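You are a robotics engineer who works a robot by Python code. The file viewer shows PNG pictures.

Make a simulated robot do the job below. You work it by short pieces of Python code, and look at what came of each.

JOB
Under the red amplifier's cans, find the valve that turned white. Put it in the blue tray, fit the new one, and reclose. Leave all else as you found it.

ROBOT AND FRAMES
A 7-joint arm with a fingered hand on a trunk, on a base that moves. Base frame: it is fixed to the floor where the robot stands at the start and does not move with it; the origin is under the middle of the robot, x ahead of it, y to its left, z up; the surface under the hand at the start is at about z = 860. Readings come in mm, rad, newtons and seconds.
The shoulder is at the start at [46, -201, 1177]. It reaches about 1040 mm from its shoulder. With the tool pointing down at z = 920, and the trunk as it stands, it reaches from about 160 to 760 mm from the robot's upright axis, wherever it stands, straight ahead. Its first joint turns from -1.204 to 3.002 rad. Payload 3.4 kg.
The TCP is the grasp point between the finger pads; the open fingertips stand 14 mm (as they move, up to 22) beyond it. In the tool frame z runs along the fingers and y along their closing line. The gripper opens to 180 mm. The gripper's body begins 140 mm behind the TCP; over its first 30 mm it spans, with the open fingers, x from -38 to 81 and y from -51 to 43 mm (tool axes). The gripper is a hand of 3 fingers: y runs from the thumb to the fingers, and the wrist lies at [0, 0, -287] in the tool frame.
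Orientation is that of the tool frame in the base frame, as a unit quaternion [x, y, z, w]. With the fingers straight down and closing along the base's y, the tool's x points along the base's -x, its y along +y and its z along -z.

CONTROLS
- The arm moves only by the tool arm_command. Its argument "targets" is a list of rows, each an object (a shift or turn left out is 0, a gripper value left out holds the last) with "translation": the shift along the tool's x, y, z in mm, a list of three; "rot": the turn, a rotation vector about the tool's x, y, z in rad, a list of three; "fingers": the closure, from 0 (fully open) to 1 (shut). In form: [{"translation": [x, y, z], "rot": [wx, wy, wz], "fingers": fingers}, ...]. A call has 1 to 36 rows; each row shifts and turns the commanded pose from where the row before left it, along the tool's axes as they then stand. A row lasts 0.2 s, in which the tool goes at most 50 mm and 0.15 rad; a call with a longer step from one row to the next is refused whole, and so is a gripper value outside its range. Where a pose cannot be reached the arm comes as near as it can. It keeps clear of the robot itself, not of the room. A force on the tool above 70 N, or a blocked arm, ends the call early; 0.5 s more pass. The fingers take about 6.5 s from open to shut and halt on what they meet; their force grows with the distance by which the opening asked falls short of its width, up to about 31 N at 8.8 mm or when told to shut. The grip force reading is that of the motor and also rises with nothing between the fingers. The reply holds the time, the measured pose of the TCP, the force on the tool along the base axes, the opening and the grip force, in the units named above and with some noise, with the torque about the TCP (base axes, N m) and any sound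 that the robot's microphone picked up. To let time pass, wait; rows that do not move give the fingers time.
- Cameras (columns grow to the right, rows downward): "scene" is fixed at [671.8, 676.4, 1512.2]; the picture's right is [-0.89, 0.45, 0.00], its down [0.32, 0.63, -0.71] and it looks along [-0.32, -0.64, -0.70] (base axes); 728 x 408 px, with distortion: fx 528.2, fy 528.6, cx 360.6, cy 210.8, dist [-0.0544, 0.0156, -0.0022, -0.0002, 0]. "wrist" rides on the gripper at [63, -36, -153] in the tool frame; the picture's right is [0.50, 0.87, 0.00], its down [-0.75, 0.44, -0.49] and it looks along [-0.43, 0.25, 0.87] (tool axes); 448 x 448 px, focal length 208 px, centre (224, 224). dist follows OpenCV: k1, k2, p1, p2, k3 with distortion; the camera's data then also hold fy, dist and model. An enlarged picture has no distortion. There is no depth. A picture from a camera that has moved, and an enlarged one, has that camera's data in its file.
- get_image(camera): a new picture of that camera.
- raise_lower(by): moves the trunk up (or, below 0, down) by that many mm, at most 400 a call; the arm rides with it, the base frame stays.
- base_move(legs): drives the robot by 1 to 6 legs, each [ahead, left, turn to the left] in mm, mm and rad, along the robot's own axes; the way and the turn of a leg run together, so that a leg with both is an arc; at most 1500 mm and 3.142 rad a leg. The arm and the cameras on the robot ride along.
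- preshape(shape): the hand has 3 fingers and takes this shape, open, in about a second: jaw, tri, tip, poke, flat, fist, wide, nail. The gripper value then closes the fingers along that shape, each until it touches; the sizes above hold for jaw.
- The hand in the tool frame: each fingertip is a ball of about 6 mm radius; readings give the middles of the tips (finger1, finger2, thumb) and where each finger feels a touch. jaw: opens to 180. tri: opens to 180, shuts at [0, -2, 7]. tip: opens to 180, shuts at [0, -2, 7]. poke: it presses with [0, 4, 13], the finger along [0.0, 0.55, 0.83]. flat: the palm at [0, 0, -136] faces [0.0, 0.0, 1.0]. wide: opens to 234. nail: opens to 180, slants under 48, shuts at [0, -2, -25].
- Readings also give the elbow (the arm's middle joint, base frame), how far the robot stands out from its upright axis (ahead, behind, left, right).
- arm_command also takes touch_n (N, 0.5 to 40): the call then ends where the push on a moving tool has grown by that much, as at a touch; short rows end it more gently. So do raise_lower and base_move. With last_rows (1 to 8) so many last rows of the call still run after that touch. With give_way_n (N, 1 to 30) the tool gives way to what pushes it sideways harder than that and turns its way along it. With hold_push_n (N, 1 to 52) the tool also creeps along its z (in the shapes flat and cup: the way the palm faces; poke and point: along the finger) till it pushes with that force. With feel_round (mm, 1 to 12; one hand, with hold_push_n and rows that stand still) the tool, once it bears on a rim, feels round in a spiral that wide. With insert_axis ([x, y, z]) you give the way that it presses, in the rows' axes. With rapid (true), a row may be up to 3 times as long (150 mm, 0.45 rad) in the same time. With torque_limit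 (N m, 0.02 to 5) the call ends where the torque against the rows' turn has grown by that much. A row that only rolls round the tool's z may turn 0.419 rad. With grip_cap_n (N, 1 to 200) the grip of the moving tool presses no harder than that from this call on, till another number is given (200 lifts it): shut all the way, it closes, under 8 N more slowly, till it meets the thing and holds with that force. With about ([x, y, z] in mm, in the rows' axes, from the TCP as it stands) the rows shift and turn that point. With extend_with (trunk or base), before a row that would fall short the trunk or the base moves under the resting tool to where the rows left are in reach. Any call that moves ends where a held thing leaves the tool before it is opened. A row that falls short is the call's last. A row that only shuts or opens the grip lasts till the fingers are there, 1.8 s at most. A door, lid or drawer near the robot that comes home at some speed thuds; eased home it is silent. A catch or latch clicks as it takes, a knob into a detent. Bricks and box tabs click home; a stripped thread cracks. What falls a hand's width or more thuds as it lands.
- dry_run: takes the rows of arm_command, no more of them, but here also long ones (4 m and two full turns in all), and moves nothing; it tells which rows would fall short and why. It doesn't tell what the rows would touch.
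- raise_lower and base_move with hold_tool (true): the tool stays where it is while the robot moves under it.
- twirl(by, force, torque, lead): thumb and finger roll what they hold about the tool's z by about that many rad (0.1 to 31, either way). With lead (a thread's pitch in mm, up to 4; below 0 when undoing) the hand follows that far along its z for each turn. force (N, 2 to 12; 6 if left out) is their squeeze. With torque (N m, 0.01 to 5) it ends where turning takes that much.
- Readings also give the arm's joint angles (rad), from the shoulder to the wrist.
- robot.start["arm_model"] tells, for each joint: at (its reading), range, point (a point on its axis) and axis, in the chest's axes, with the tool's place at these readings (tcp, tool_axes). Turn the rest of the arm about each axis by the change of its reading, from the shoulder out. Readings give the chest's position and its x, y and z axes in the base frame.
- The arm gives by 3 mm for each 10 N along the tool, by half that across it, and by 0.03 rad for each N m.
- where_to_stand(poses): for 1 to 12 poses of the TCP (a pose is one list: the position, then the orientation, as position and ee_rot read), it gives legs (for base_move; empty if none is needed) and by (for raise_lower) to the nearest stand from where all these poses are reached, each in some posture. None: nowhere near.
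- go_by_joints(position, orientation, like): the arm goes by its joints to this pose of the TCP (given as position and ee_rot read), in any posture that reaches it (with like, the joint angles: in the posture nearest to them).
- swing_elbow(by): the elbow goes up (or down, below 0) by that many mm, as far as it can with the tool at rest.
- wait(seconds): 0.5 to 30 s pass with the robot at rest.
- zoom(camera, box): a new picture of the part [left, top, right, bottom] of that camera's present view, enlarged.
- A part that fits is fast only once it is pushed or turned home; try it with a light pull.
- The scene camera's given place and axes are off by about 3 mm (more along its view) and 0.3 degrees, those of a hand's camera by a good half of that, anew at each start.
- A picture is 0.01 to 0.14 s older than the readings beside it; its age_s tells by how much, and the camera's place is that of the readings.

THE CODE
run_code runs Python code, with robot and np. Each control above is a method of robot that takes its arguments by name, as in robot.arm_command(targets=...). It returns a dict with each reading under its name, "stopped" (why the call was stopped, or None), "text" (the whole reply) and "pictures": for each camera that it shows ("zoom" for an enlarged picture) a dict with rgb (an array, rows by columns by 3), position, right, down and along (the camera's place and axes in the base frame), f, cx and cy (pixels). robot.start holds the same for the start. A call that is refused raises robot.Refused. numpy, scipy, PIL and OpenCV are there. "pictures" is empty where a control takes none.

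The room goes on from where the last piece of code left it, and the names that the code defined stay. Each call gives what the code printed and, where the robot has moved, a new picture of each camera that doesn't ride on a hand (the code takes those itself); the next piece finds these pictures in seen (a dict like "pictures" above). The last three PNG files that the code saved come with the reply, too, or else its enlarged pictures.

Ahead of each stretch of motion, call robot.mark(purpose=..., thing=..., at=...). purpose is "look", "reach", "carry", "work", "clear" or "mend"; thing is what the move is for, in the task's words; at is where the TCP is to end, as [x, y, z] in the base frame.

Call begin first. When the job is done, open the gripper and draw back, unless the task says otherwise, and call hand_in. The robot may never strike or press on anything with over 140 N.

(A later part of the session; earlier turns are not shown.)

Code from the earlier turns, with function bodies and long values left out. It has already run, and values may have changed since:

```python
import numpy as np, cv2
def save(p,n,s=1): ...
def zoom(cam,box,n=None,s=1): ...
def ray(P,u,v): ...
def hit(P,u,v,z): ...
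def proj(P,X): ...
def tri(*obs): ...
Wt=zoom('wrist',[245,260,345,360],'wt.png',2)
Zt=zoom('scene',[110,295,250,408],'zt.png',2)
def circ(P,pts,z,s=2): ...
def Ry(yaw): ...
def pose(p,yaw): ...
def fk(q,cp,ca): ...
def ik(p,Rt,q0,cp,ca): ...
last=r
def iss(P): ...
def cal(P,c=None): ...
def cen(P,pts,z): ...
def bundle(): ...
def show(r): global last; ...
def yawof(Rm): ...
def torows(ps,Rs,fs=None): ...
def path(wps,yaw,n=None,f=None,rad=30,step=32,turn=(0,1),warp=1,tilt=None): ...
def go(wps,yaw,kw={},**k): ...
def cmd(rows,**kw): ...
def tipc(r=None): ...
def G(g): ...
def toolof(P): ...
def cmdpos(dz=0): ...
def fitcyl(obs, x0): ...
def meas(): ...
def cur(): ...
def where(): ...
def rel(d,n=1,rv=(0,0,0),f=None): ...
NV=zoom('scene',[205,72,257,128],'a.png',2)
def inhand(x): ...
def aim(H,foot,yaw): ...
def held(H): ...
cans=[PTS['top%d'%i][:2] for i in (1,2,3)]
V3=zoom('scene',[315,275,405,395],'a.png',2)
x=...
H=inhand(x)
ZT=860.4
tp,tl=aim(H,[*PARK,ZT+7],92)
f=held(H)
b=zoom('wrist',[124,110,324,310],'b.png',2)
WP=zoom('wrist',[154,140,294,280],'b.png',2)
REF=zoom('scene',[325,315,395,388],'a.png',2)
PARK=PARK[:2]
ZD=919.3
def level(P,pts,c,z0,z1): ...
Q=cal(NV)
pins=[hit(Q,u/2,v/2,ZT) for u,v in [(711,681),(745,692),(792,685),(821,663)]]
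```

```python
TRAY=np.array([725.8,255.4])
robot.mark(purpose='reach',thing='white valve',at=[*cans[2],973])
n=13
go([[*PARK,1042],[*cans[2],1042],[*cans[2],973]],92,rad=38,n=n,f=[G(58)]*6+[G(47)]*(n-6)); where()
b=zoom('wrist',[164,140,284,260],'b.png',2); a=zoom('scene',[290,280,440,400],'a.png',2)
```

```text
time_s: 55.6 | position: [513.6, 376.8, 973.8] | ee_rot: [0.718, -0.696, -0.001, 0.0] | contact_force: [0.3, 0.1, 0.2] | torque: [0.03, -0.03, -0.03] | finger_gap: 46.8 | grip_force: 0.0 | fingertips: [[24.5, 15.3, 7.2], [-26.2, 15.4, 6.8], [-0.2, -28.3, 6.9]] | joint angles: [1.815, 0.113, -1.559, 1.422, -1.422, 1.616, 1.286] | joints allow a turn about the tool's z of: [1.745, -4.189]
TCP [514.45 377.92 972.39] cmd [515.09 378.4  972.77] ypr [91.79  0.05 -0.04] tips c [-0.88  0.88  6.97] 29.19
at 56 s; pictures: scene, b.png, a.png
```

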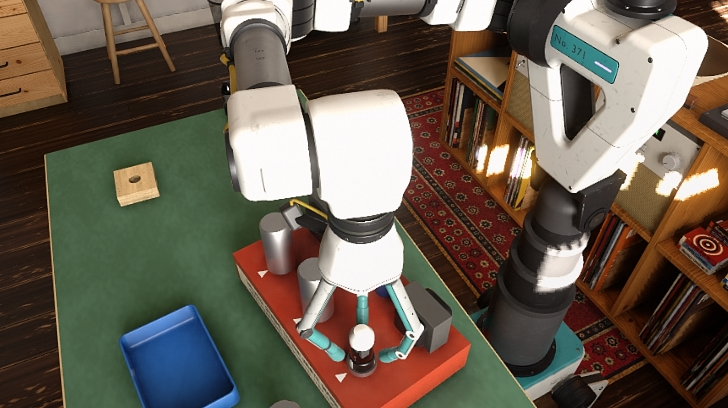

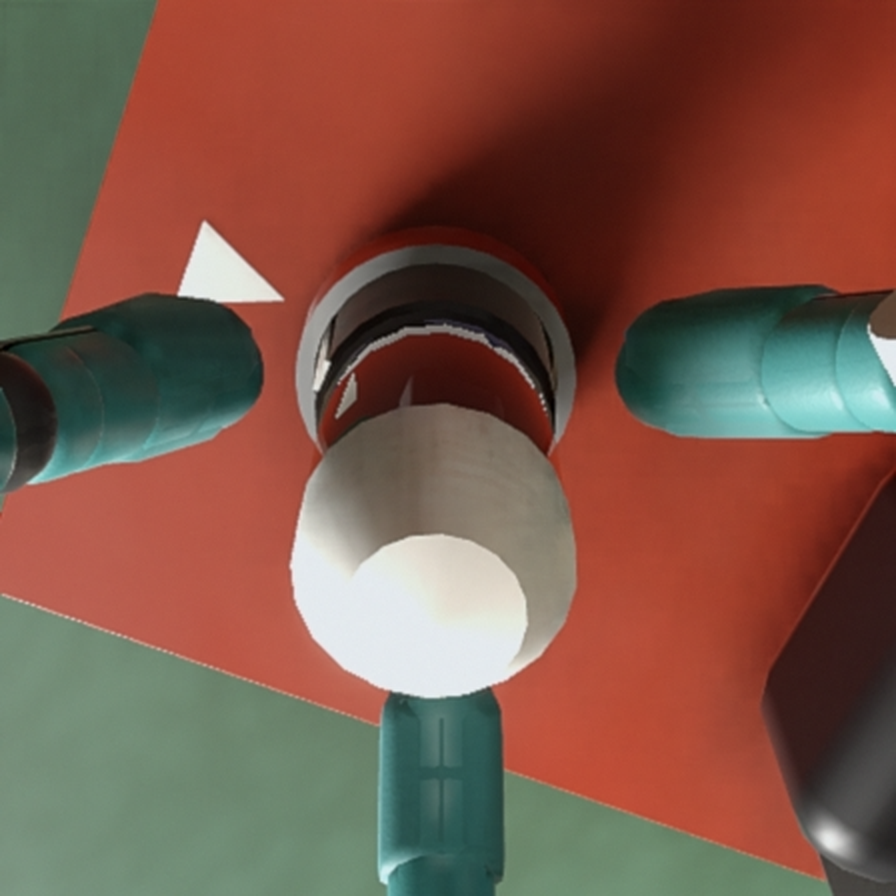

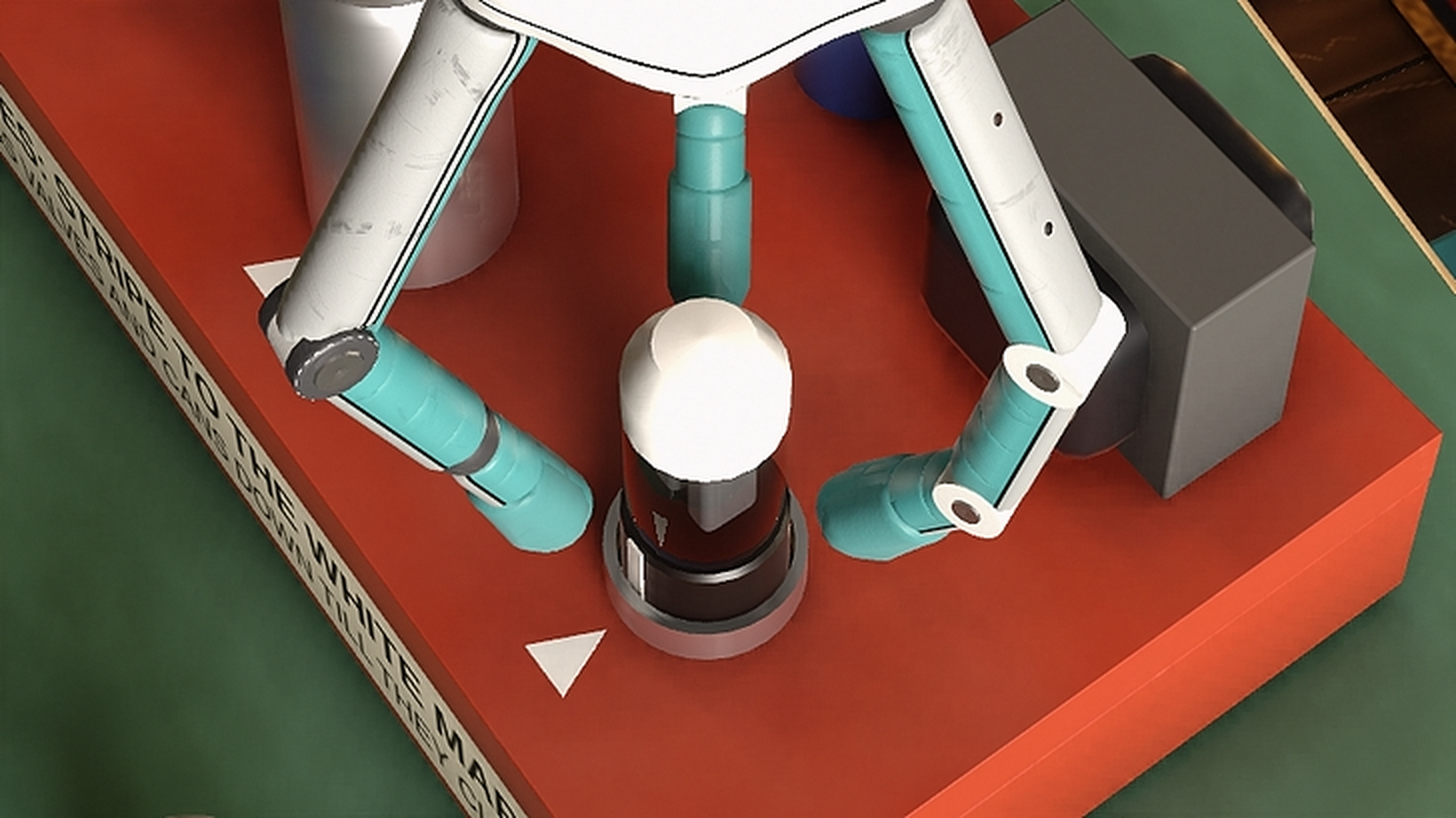

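```python
WREF=b
cmd([{'fingers':1.0}],grip_cap_n=20); where()
robot.mark(purpose='work',thing='white valve, pulled from its socket',at=[*cans[2],1010])
cmd(rel([0,0,12],4)+rel([0,0,25],3)); where()
b=zoom('wrist',[164,140,284,260],'b.png',2); a=zoom('scene',[320,295,400,388],'a.png',2)
```

```text
time_s: 57.4 | position: [514.1, 377.0, 973.4] | ee_rot: [0.718, -0.696, -0.001, 0.001] | contact_force: [0.8, -0.9, 0.7] | mean force: [0.16, 0.11, 0.06] | torque: [0.0, 0.0, -0.05] | finger_gap: 24.6 | grip_force: 13.9 | fingertips: [[14.3, 9.1, 6.9], [-15.5, 10.0, 7.7], [0.2, -17.7, 7.2]] | touch: [[11.7, 8.0, 6.4], [-12.8, 8.3, 6.7], [0.1, -13.3, 6.2]] | joint angles: [1.815, 0.112, -1.559, 1.421, -1.422, 1.616, 1.286] | joints allow a turn about the tool's z of: [1.745, -4.189]
TCP [514.94 378.11 972.09] cmd [514.35 378.69 973.07] ypr [91.78  0.06 -0.05] tips c [-0.89 -0.02  7.27] 17.72
time_s: 59.2 | position: [515.6, 378.0, 1009.7] | ee_rot: [0.718, -0.696, -0.001, 0.0] | contact_force: [0.3, -0.5, -0.3] | torque: [0.0, 0.01, -0.02] | finger_gap: 24.5 | grip_force: 14.4 | fingertips: [[14.3, 9.1, 6.9], [-15.5, 10.0, 7.7], [0.2, -17.7, 7.2]] | touch: [[11.2, 8.5, 7.5], [-13.4, 7.8, 6.4], [-0.3, -14.6, 7.8]] | joint angles: [1.862, 0.106, -1.525, 1.393, -1.384, 1.665, 1.272] | joints allow a turn about the tool's z of: [1.745, -4.189] | heard: pop
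TCP [ 515.18  378.23 1009.31] cmd [ 514.34  378.68 1010.07] ypr [91.73 -0.01  0.02] tips c [-0.89 -0.02  7.27] 17.72
at 59 s; pictures: scene, b.png, a.png
```

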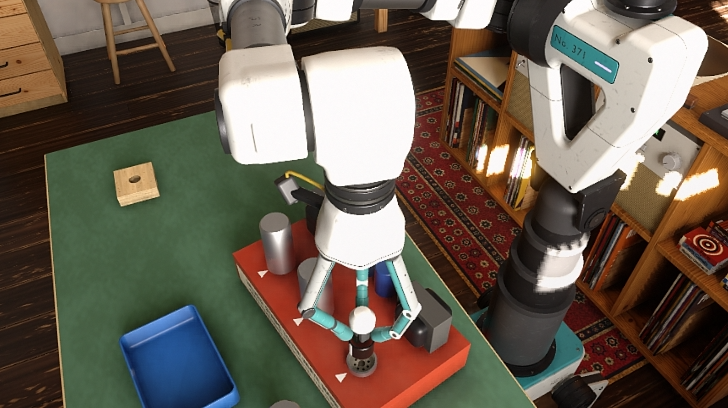

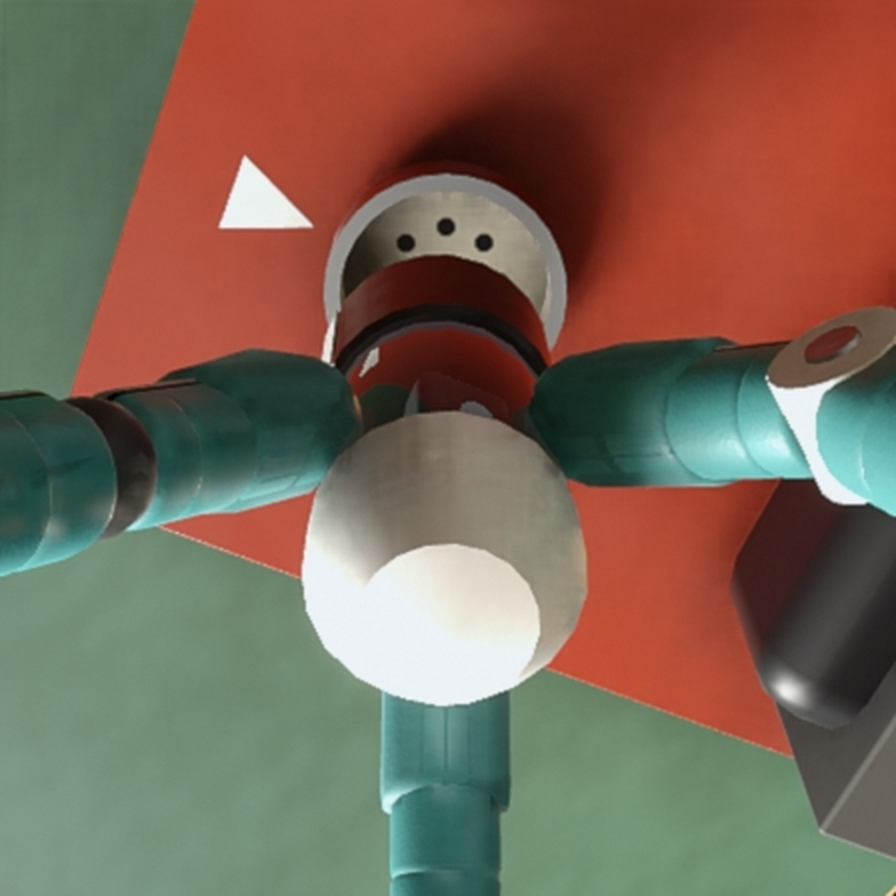

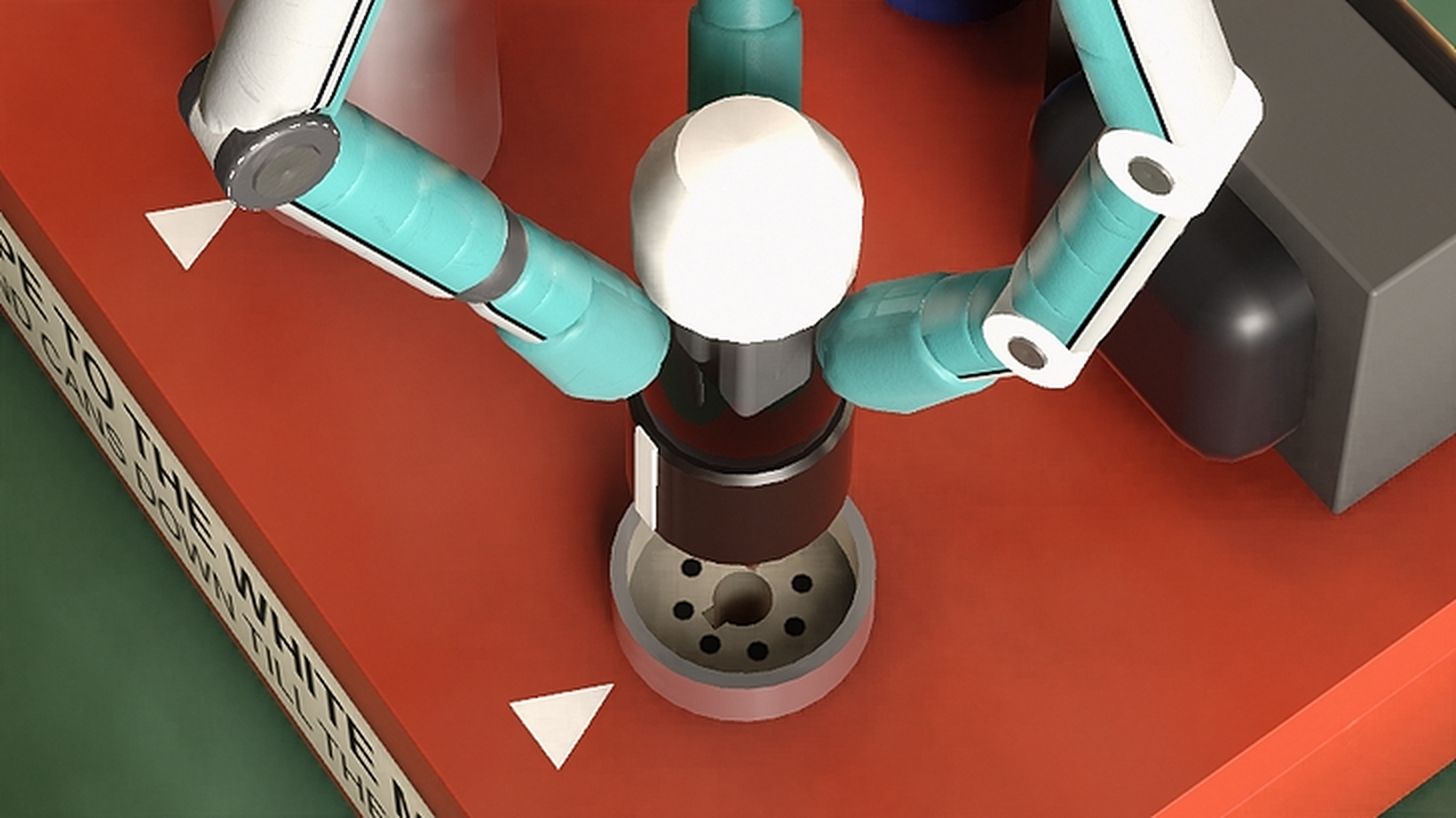

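```python
SOCK=a; WSOCK=b
# valve frame: h=0 at the underside of its base
x=fitcyl([(a,'rim',73.4,9.14,[(677,157),(749,95),(820,150),(697,114),(800,113),(686,188)]),(a,'rim',53.4,14.53,[(655,302),(700,334),(747,344),(800,331),(840,298)]),
(a,'rim',0,15.4,[(665,536),(700,557),(742,565),(790,555),(825,528)]),(a,'rim',21.5,15.4,[(680,467),(745,487),(810,467),(845,430)]),
(b,'rim',73.4,9.14,[(453,544),(540,625),(370,590),(515,568),(400,560),(515,680)]),(b,'rim',0,15.4,[(440,255),(370,279),(510,281)]),(b,'rim',53.4,14.53,[(445,411),(360,438),(530,440)])],[515,378,956])
H=inhand(x); print(H)
tp,tl=aim(H,[*TRAY,863+11.5+7],80); print(tp,np.degrees(tl))
robot.mark(purpose='carry',thing='white valve, into the blue tray',at=list(tp-[0,0,7]))
go([[595,365,1030],[tp[0],tp[1],1005],tp],80,rad=45,n=14,tilt=tl); where(); f=held(H)
cmd(rel([0,0,-13],7),touch_n=3); where(); held(H)
b=zoom('wrist',[104,90,344,330],'b.png',2); a=zoom('scene',[110,295,250,408],'a.png',2)
```

```text
foot [514.97 378.9  956.58] lean deg [-0.74  0.5 ] rms 0.38356563694851814
(array([-0.66,  0.21, 52.74]), array([-0.01,  0.01, -1.  ]))
[726.44 254.11 934.22] [ 0.66  0.6  -0.  ]
time_s: 63.3 | position: [725.9, 255.6, 932.2] | ee_rot: [-0.644, 0.765, 0.006, 0.001] | contact_force: [0.1, 0.5, -1.2] | torque: [0.0, -0.01, 0.02] | finger_gap: 25.1 | grip_force: 13.6 | fingertips: [[15.3, 10.1, 7.4], [-15.5, 10.0, 7.7], [0.2, -17.7, 7.2]] | touch: [[11.9, 9.1, 7.1], [-13.3, 8.3, 7.1], [0.6, -13.5, 7.6]] | joint angles: [1.74, 0.138, -1.613, 0.768, -1.48, 1.599, 0.803] | joints allow a turn about the tool's z of: [2.269, -3.665]
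TCP [726.97 255.41 933.51] cmd [726.98 254.95 934.29] ypr [80.17  0.43  0.35] tips c [-0.07  0.45  7.43] 18.15
held foot [726.48 256.41 880.78] lean [-0.17  0.31]
time_s: 64.8 | position: [727.4, 254.9, 929.1] | ee_rot: [-0.644, 0.765, 0.006, 0.001] | contact_force: [0.2, -0.5, 0.5] | torque: [-0.01, 0.01, -0.02] | finger_gap: 25.2 | grip_force: 18.0 | fingertips: [[14.8, 8.6, 7.1], [-15.0, 9.6, 7.6], [0.2, -17.7, 7.2]] | touch: [[12.1, 7.0, 6.9], [-13.0, 8.0, 6.3], [0.4, -13.7, 7.6]] | joint angles: [1.735, 0.136, -1.614, 0.763, -1.482, 1.595, 0.799] | joints allow a turn about the tool's z of: [2.269, -3.665] | stopped in row 5: the force on the tool changed by as much as was asked; the commanded pose now lies on the row's line, as far along as the tool got
TCP [727.38 256.15 928.86] cmd [726.62 254.85 929.9 ] ypr [80.13  0.45  0.47] tips c [-0.41 -0.16  7.3 ] 17.55
held foot [726.88 257.26 876.13] lean [-0.16  0.19]
at 65 s; pictures: scene, b.png, a.png
```

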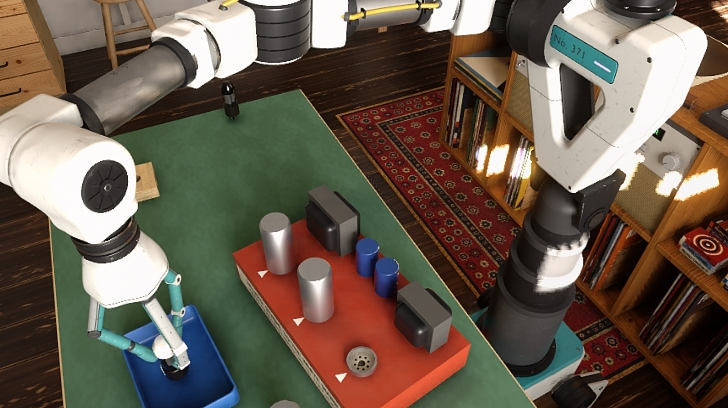

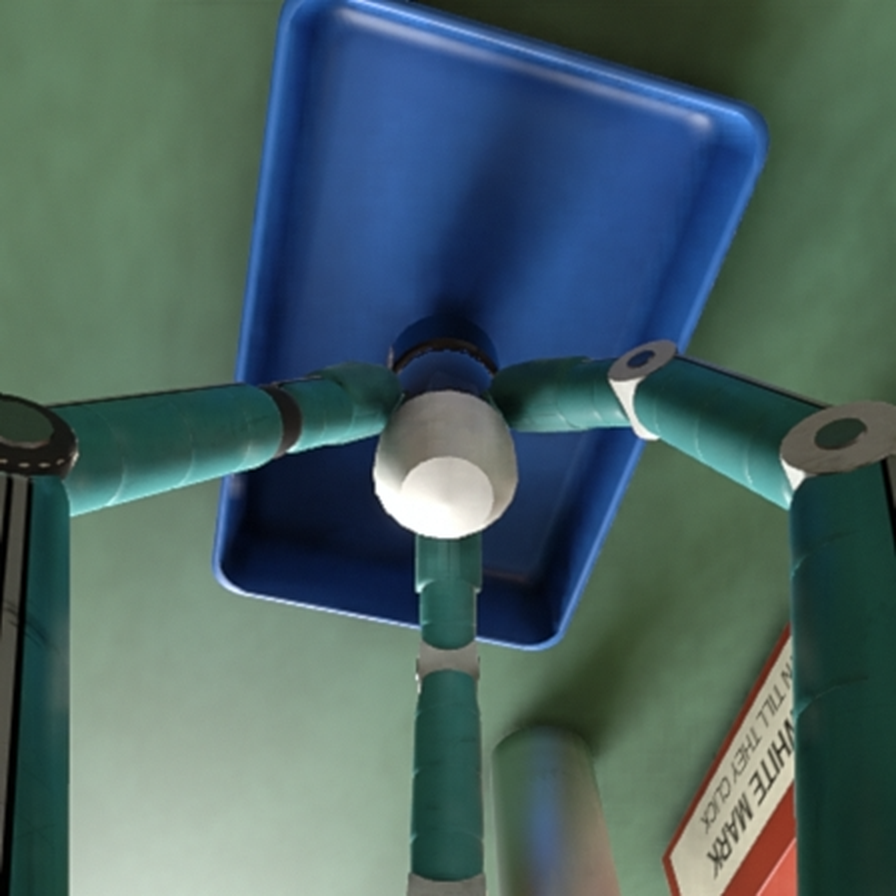

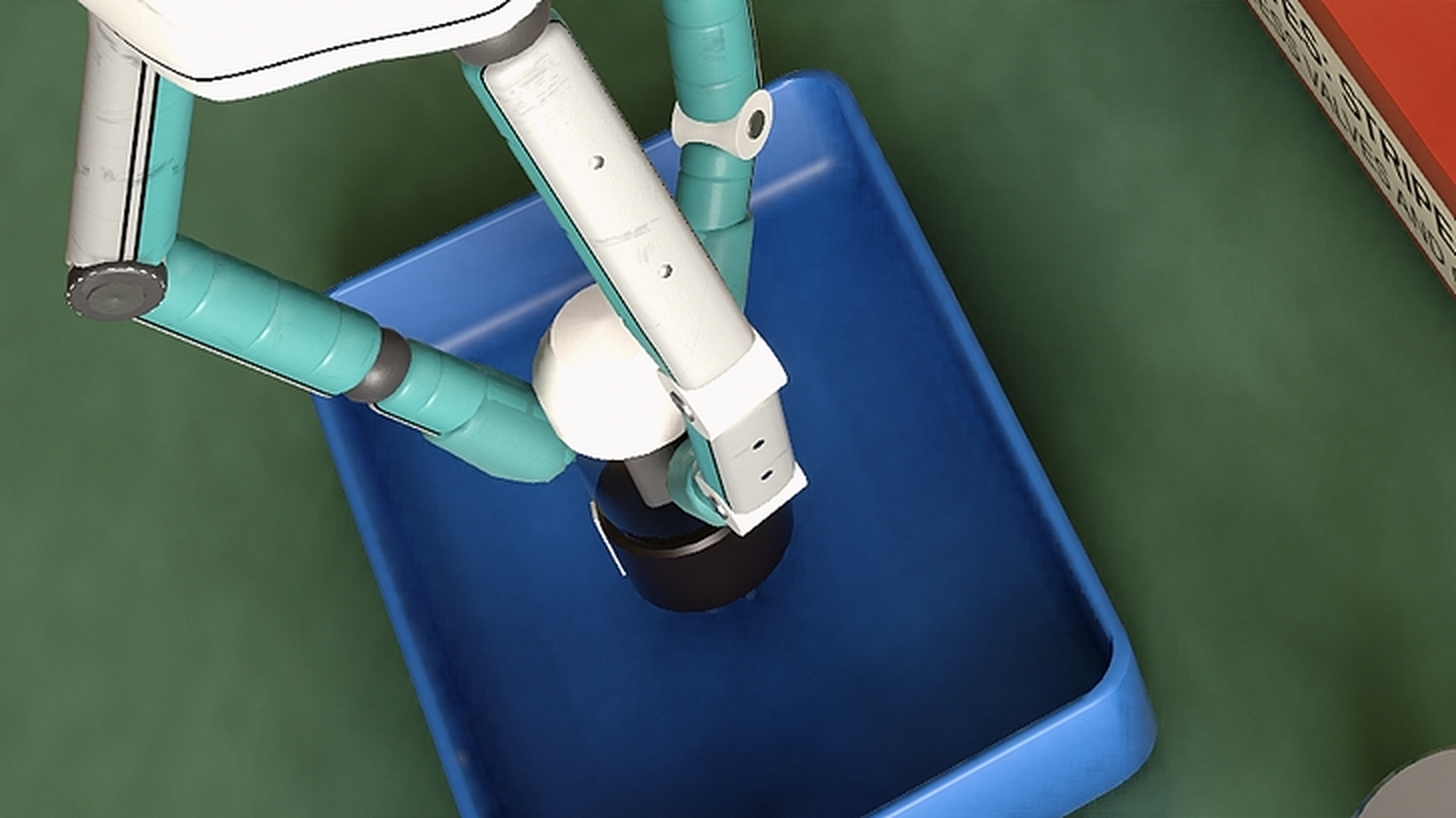

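```python
Q=cal(NV); e=hit(Q,716/2,474/2,900)-hit(Q,652/2,452/2,900); print('plate dir',np.degrees(np.arctan2(e[1],e[0])))
NEW=np.array([479.5,-303.]); s=hit(Q,643/2,445/2,893.4)[:2]-NEW; print('stripe',np.degrees(np.arctan2(s[1],s[0])),np.linalg.norm(s))
robot.mark(purpose='clear',thing='white valve',at=[727,256,930])
cmd([{'fingers':G(50)}])
assert last['finger_gap']>46
a=zoom('scene',[110,295,250,408],'a.png',1); b=zoom('wrist',[164,140,284,260],'b.png',1)
SK=zoom('scene',[330,335,392,390],'c.png',2)
```

```text
plate dir 123.67526735121767
stripe -52.5277874569364 14.566620526786302
time_s: 66.2 | position: [727.5, 254.9, 929.1] | ee_rot: [-0.644, 0.765, 0.006, 0.001] | contact_force: [0.5, 0.5, -0.1] | mean force: [-0.39, 0.1, 0.53] | torque: [-0.01, 0.0, 0.0] | finger_gap: 50.2 | grip_force: 0.1 | fingertips: [[26.9, 16.5, 6.8], [-26.9, 16.1, 7.0], [0.3, -31.6, 6.8]] | joint angles: [1.735, 0.138, -1.614, 0.764, -1.482, 1.593, 0.801] | joints allow a turn about the tool's z of: [2.269, -3.665]
at 66 s; pictures: scene, a.png, b.png, c.png
```

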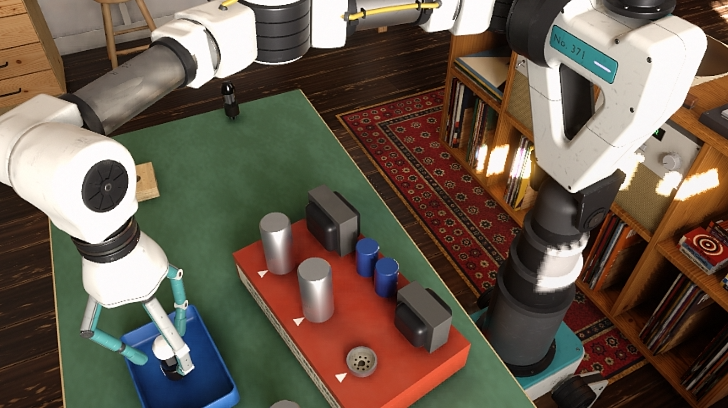

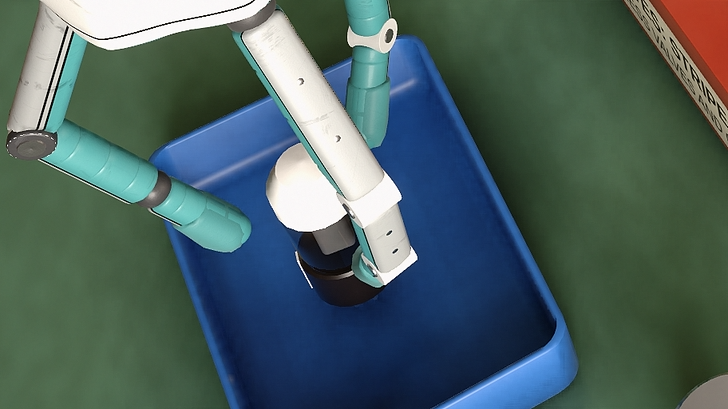

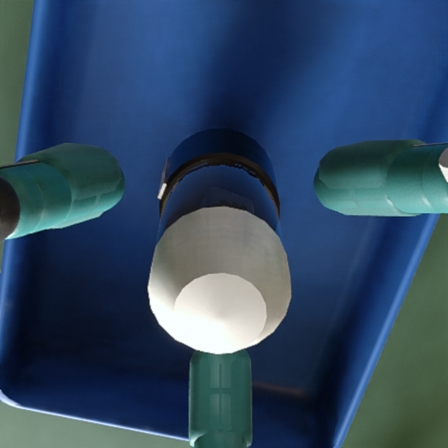

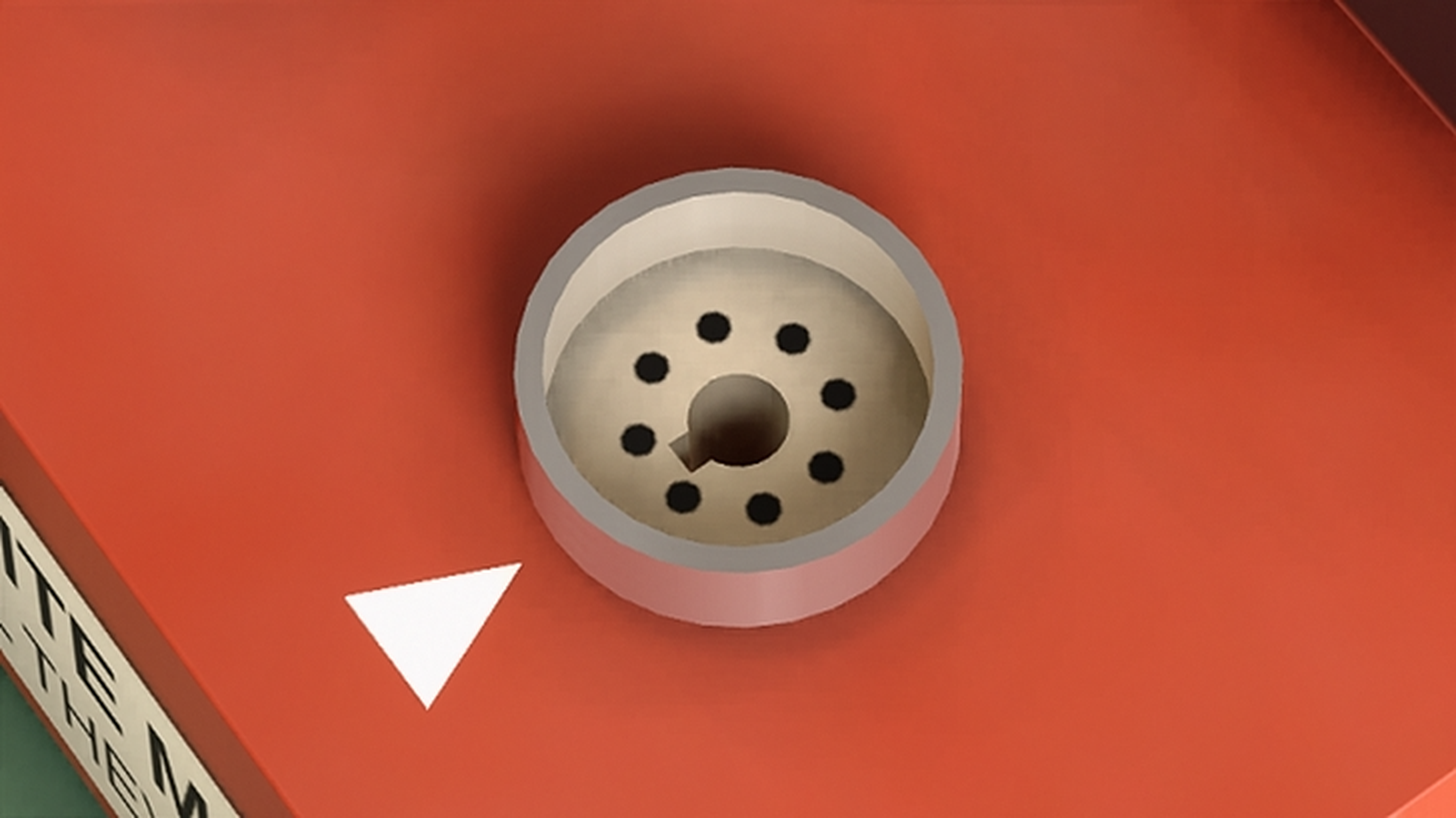

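```python
Q=cal(SK); holes=[(638,440),(683,497),(763,509),(826,467),(838,394),(793,339),(714,327),(651,368)]
for z in (919.3,920): print(circ(Q,holes,z))
print(circ(Q,[(514,375),(738,167),(963,365),(740,573),(580,225),(897,515)],928.6))
hp=np.array([hit(Q,u/2,v/2,919.5)[:2] for u,v in holes]); d=hp-hp.mean(0); print((np.degrees(np.arctan2(d[:,1],d[:,0]))+22.5)%45)
robot.mark(purpose='reach',thing='new valve',at=[*NEW,923])
go([[727,256,1020],[*NEW,1020],[*NEW,968]],31,rad=45,n=22,turn=(.1,.9)); where()
b=zoom('wrist',[169,125,279,235],'b.png',2); a=zoom('scene',[190,50,280,130],'a.png',2)
```

```text
[514.41 377.78   8.72   0.01]
[514.59 378.13   8.71   0.01]
[514.61 378.26  18.83   0.04]
[9.57 8.37 9.19 8.38 9.85 8.07 9.15 8.57]
time_s: 72.0 | position: [477.9, -303.3, 967.7] | ee_rot: [-0.267, 0.964, 0.001, -0.002] | contact_force: [-0.7, 0.8, -0.6] | torque: [0.02, 0.0, 0.0] | finger_gap: 50.2 | grip_force: 0.0 | fingertips: [[26.9, 16.5, 6.8], [-26.8, 15.2, 7.3], [0.3, -31.6, 6.8]] | joint angles: [1.817, 1.506, -1.545, 1.538, -1.564, 1.754, 1.065] | joints allow a turn about the tool's z of: [1.92, -4.014]
TCP [ 480.65 -303.61  966.02] cmd [ 480.56 -303.61  967.3 ] ypr [30.98  0.24 -0.12] tips c [ 0.44 -0.27  6.97] 31.33
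at 72 s; pictures: scene, b.png, a.png
```

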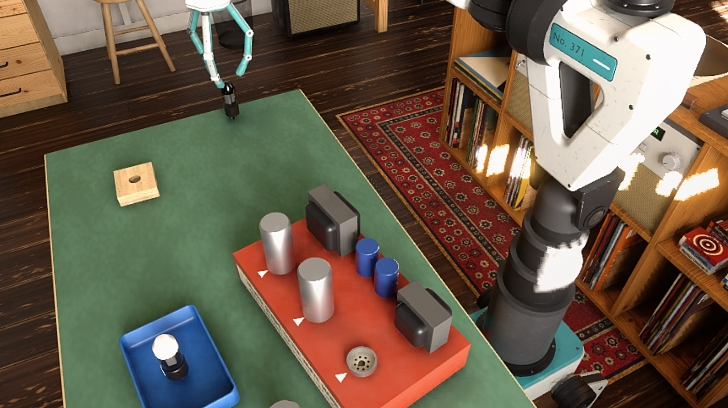

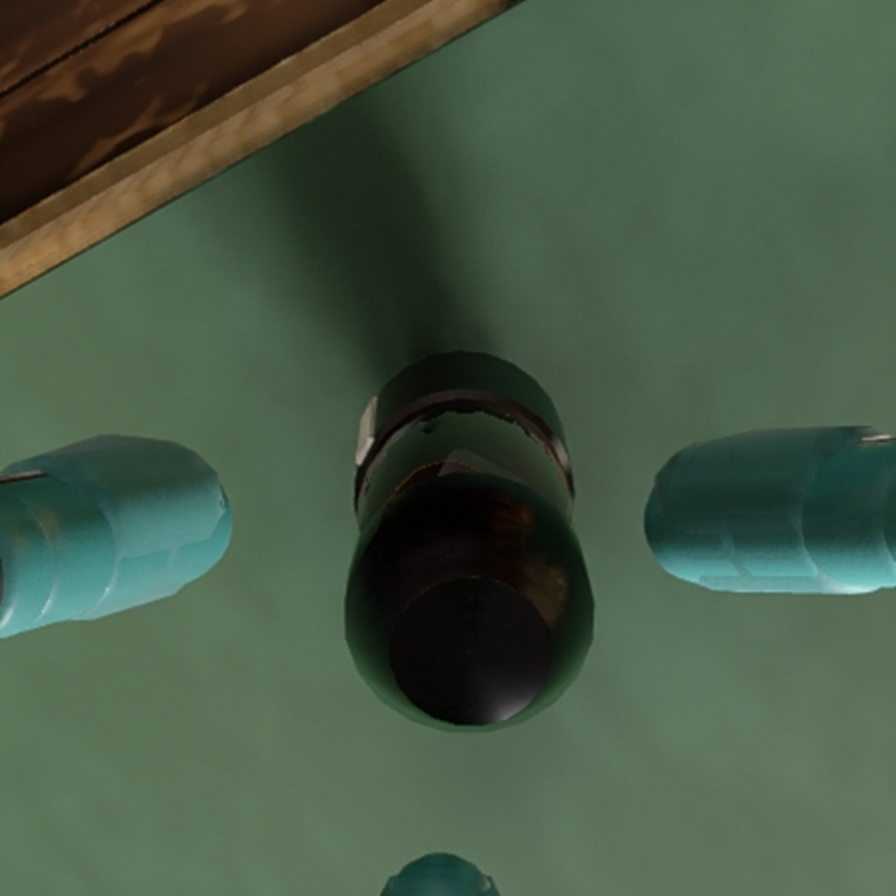

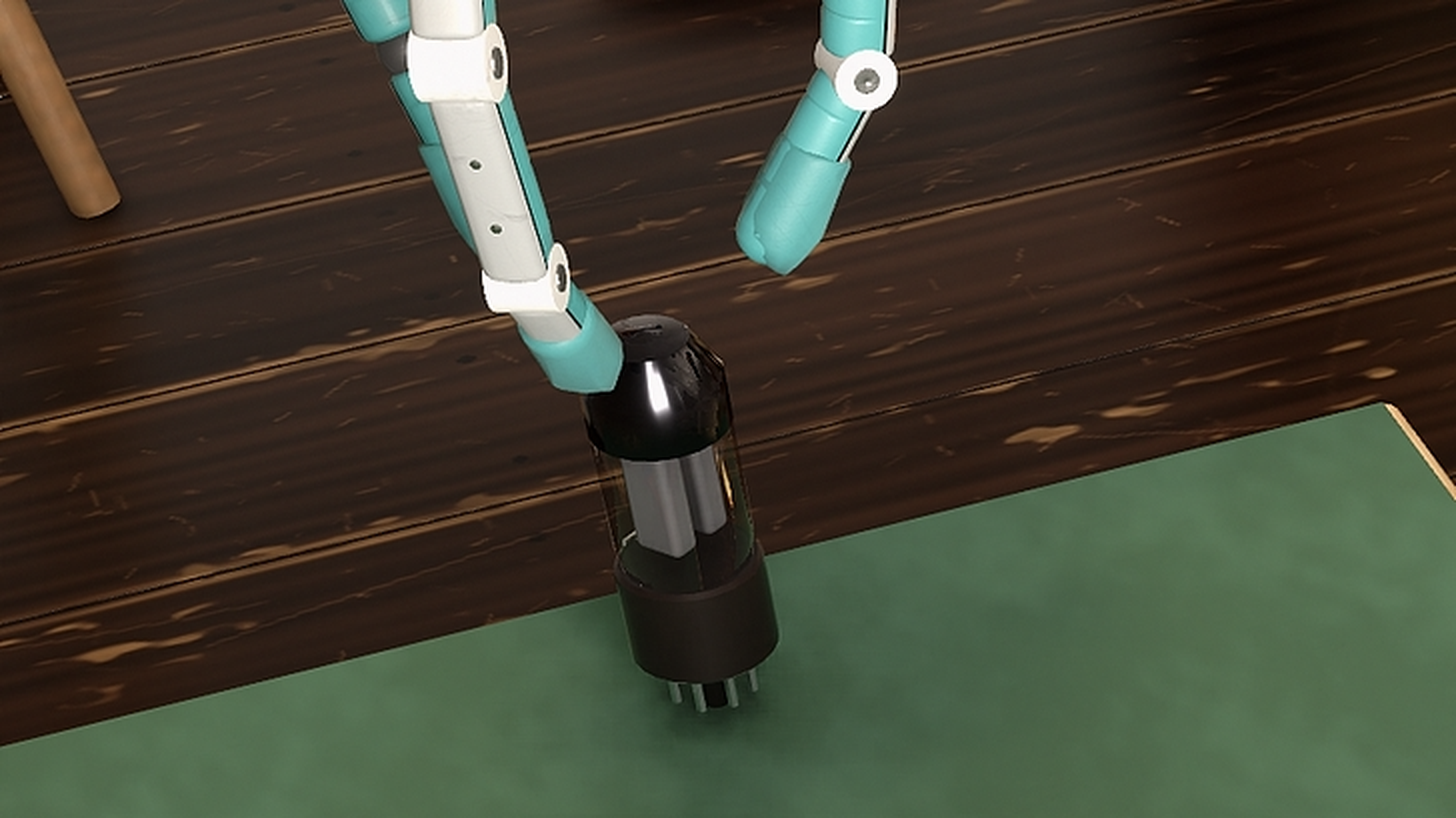

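```python
WN=b; t=[(391,651),(471,577),(551,651),(472,725),(414,599),(528,599)]
print(circ(cal(WN),t,945.3), circ(cal(WN),[(380,392),(420,360),(463,350),(510,362),(555,402)],872))
tn=[(596,168),(668,127),(729,154),(655,196)]
X=tri((cal(WN),*(np.array(cen(cal(WN),t,945))/2)),(cal(NV),*(np.array(cen(cal(NV),tn,945))/2))); print(X)
NEW=circ(cal(WN),t,X[0][2])[:2]; print(NEW)
s=hit(cal(WN),365/2,447/2,892)[:2]-NEW; print('stripe',np.degrees(np.arctan2(s[1],s[0])),np.linalg.norm(s))
assert np.linalg.norm(NEW-[479.5,-303])<5
go([[*NEW,924]],31,n=5,f=G(42)); where()
b=zoom('wrist',[164,140,284,260],'b.png',2)
```

```text
[ 480.13 -297.43    9.05    0.04] [ 480.25 -297.06   15.74    0.08]
(array([ 480.11, -298.09,  946.8 ]), [0.29, 0.29])
[ 479.83 -298.03]
stripe -54.22878064399285 15.240996784833117
time_s: 73.5 | position: [479.5, -297.1, 924.2] | ee_rot: [-0.266, 0.964, 0.003, -0.001] | contact_force: [0.5, -0.2, -0.3] | torque: [-0.02, 0.0, 0.01] | finger_gap: 41.9 | grip_force: 0.0 | fingertips: [[24.7, 12.8, 7.2], [-23.9, 13.3, 7.1], [-0.4, -27.9, 7.1]] | joint angles: [1.74, 1.522, -1.576, 1.567, -1.559, 1.644, 1.079] | joints allow a turn about the tool's z of: [1.92, -4.014]
TCP [ 479.34 -297.23  924.26] cmd [ 479.7  -297.57  924.2 ] ypr [31.06  0.25  0.19] tips c [ 0.26 -0.22  7.13] 27.69
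at 73 s; pictures: scene, b.png
```

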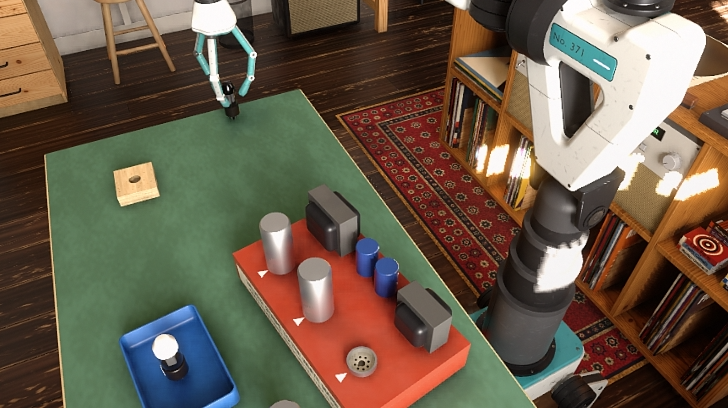

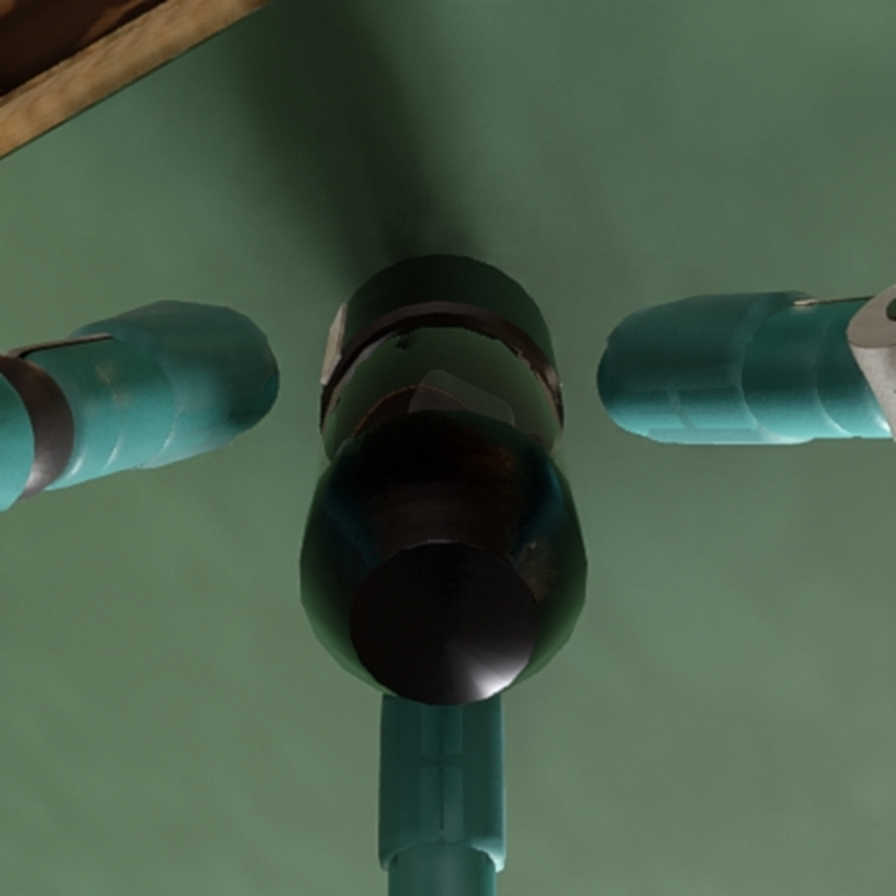

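```python
WN0=b
cmd([{'fingers':1.0}],grip_cap_n=20); where()
b=zoom('wrist',[164,140,284,260]); save(np.hstack([WN0['rgb'],b['rgb']]),'b.png',1.6)
a=zoom('scene',[205,72,257,128],'a.png',1)
```

```text
time_s: 75.1 | position: [479.4, -297.2, 923.9] | ee_rot: [-0.266, 0.964, 0.004, 0.0] | contact_force: [1.6, -0.3, -0.5] | mean force: [0.19, 0.03, 0.1] | torque: [0.02, 0.02, -0.02] | finger_gap: 25.1 | grip_force: 20.4 | fingertips: [[15.7, 10.1, 7.0], [-15.7, 10.2, 7.1], [-0.1, -15.1, 5.9]] | touch: [[13.1, 9.5, 6.4], [-14.2, 8.8, 6.9], [0.1, -10.7, 5.2]] | joint angles: [1.738, 1.522, -1.576, 1.567, -1.559, 1.644, 1.077] | joints allow a turn about the tool's z of: [1.92, -4.014]
TCP [ 479.19 -297.42  923.98] cmd [ 479.76 -298.06  924.06] ypr [31.05  0.23  0.2 ] tips c [-0.02  2.41  6.67] 17.51
at 75 s; pictures: scene, b.png, a.png
```

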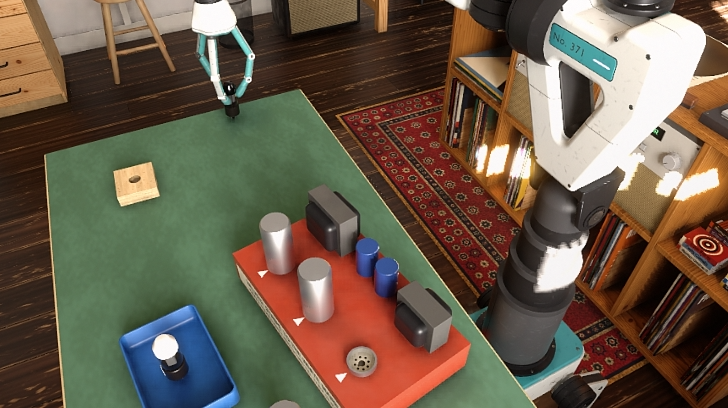

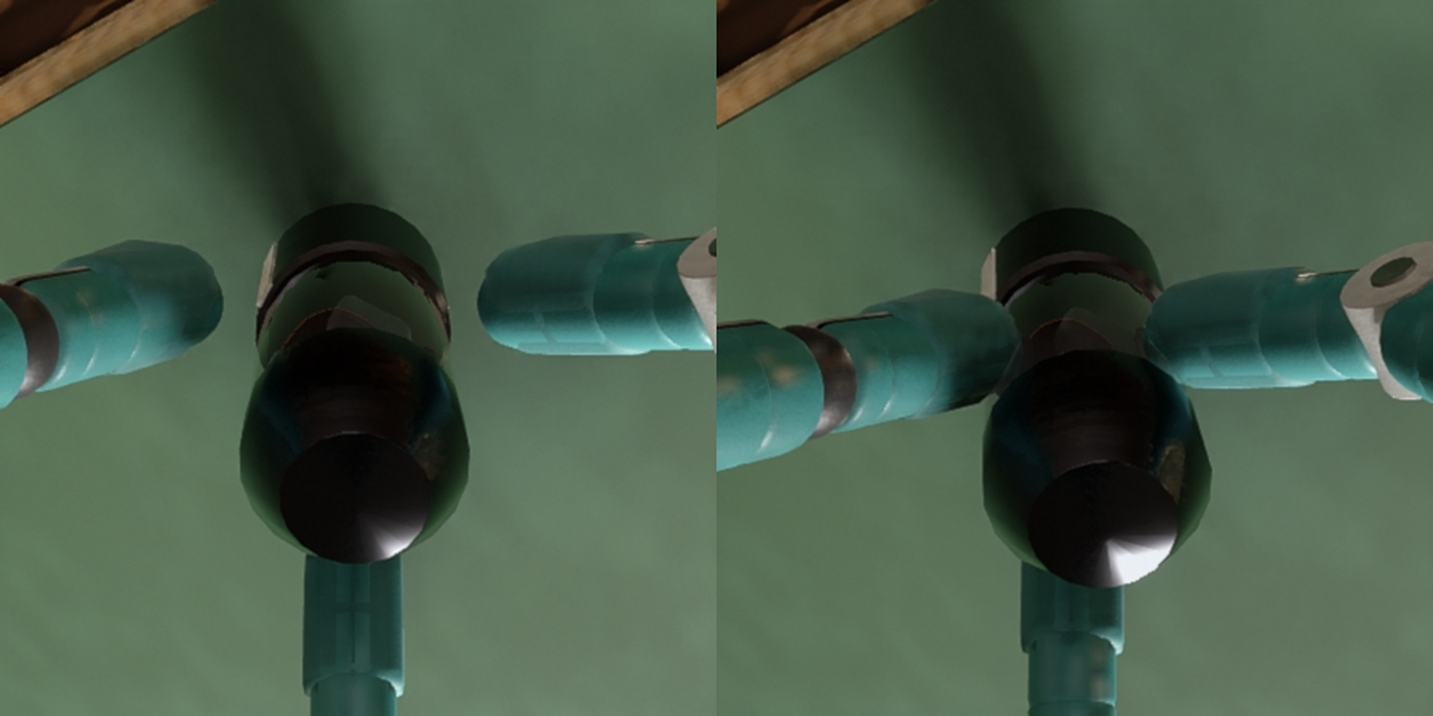

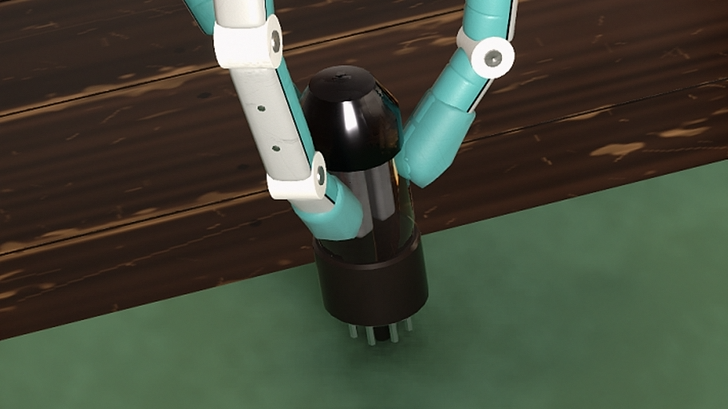

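```python
k=2/1.6
def cv_(pts): return [((u-716.8)*k,v*k) for u,v in pts]
p,Rm=meas(); Q=cal(b)
top=circ(Q,cv_([(1028,524),(1103,461),(1178,524),(1103,587)]),945.9); ft=circ(Q,cv_([(1003,240),(1030,218),(1072,207),(1115,220),(1145,248)]),872.3)
print(top,ft)
x=np.r_[NEW+[.0,1.0],872.4,0,0]; x[3:]=(top[:2]-x[:2])/73.4; print(x[:3],np.degrees(x[3:]))
H=inhand(x); print(H)
S3=np.array([514.6,378.2])
tp,tl=aim(H,[*S3,ZD+38],96); print(tp,np.degrees(tl))
robot.mark(purpose='carry',thing='new valve, to the empty socket',at=list(tp))
go([[p[0],p[1],1040],[500,60,1108],[tp[0],tp[1],1108],tp],96,rad=45,n=30,tilt=tl,turn=(.08,.85)); where(); held(H)
b=zoom('wrist',[164,140,284,260],'b.png',2); a=zoom('scene',[320,295,400,388],'a.png',2)
```

```text
[ 477.75 -291.61    9.14    0.11] [ 479.21 -296.52   14.78    0.07]
[ 479.83 -297.03  872.4 ] [-1.62  4.24]
(array([-0.83, -0.26, 51.58]), array([-0.01,  0.08, -1.  ]))
[ 518.73  377.17 1008.71] [ 0.2   4.79 -0.  ]
time_s: 81.7 | position: [518.5, 378.3, 1008.0] | ee_rot: [0.743, -0.668, -0.031, 0.025] | contact_force: [0.0, -0.1, 0.0] | torque: [0.01, 0.02, 0.01] | finger_gap: 24.8 | grip_force: 20.4 | fingertips: [[16.5, 10.0, 6.3], [-15.7, 10.2, 7.1], [-0.1, -15.1, 5.9]] | touch: [[13.1, 8.3, 5.6], [-13.9, 9.5, 6.4], [0.1, -11.5, 7.2]] | joint angles: [1.925, 0.098, -1.642, 1.321, -1.23, 1.609, 1.114] | joints allow a turn about the tool's z of: [2.443, -4.014]
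TCP [ 518.26  378.22 1008.11] cmd [ 517.76  377.32 1009.55] ypr [96.05  4.48  0.19] tips c [0.35 2.64 6.43] 17.75
held foot [514.4  379.24 956.68] lean [-0.31  0.  ]
at 82 s; pictures: scene, b.png, a.png
```

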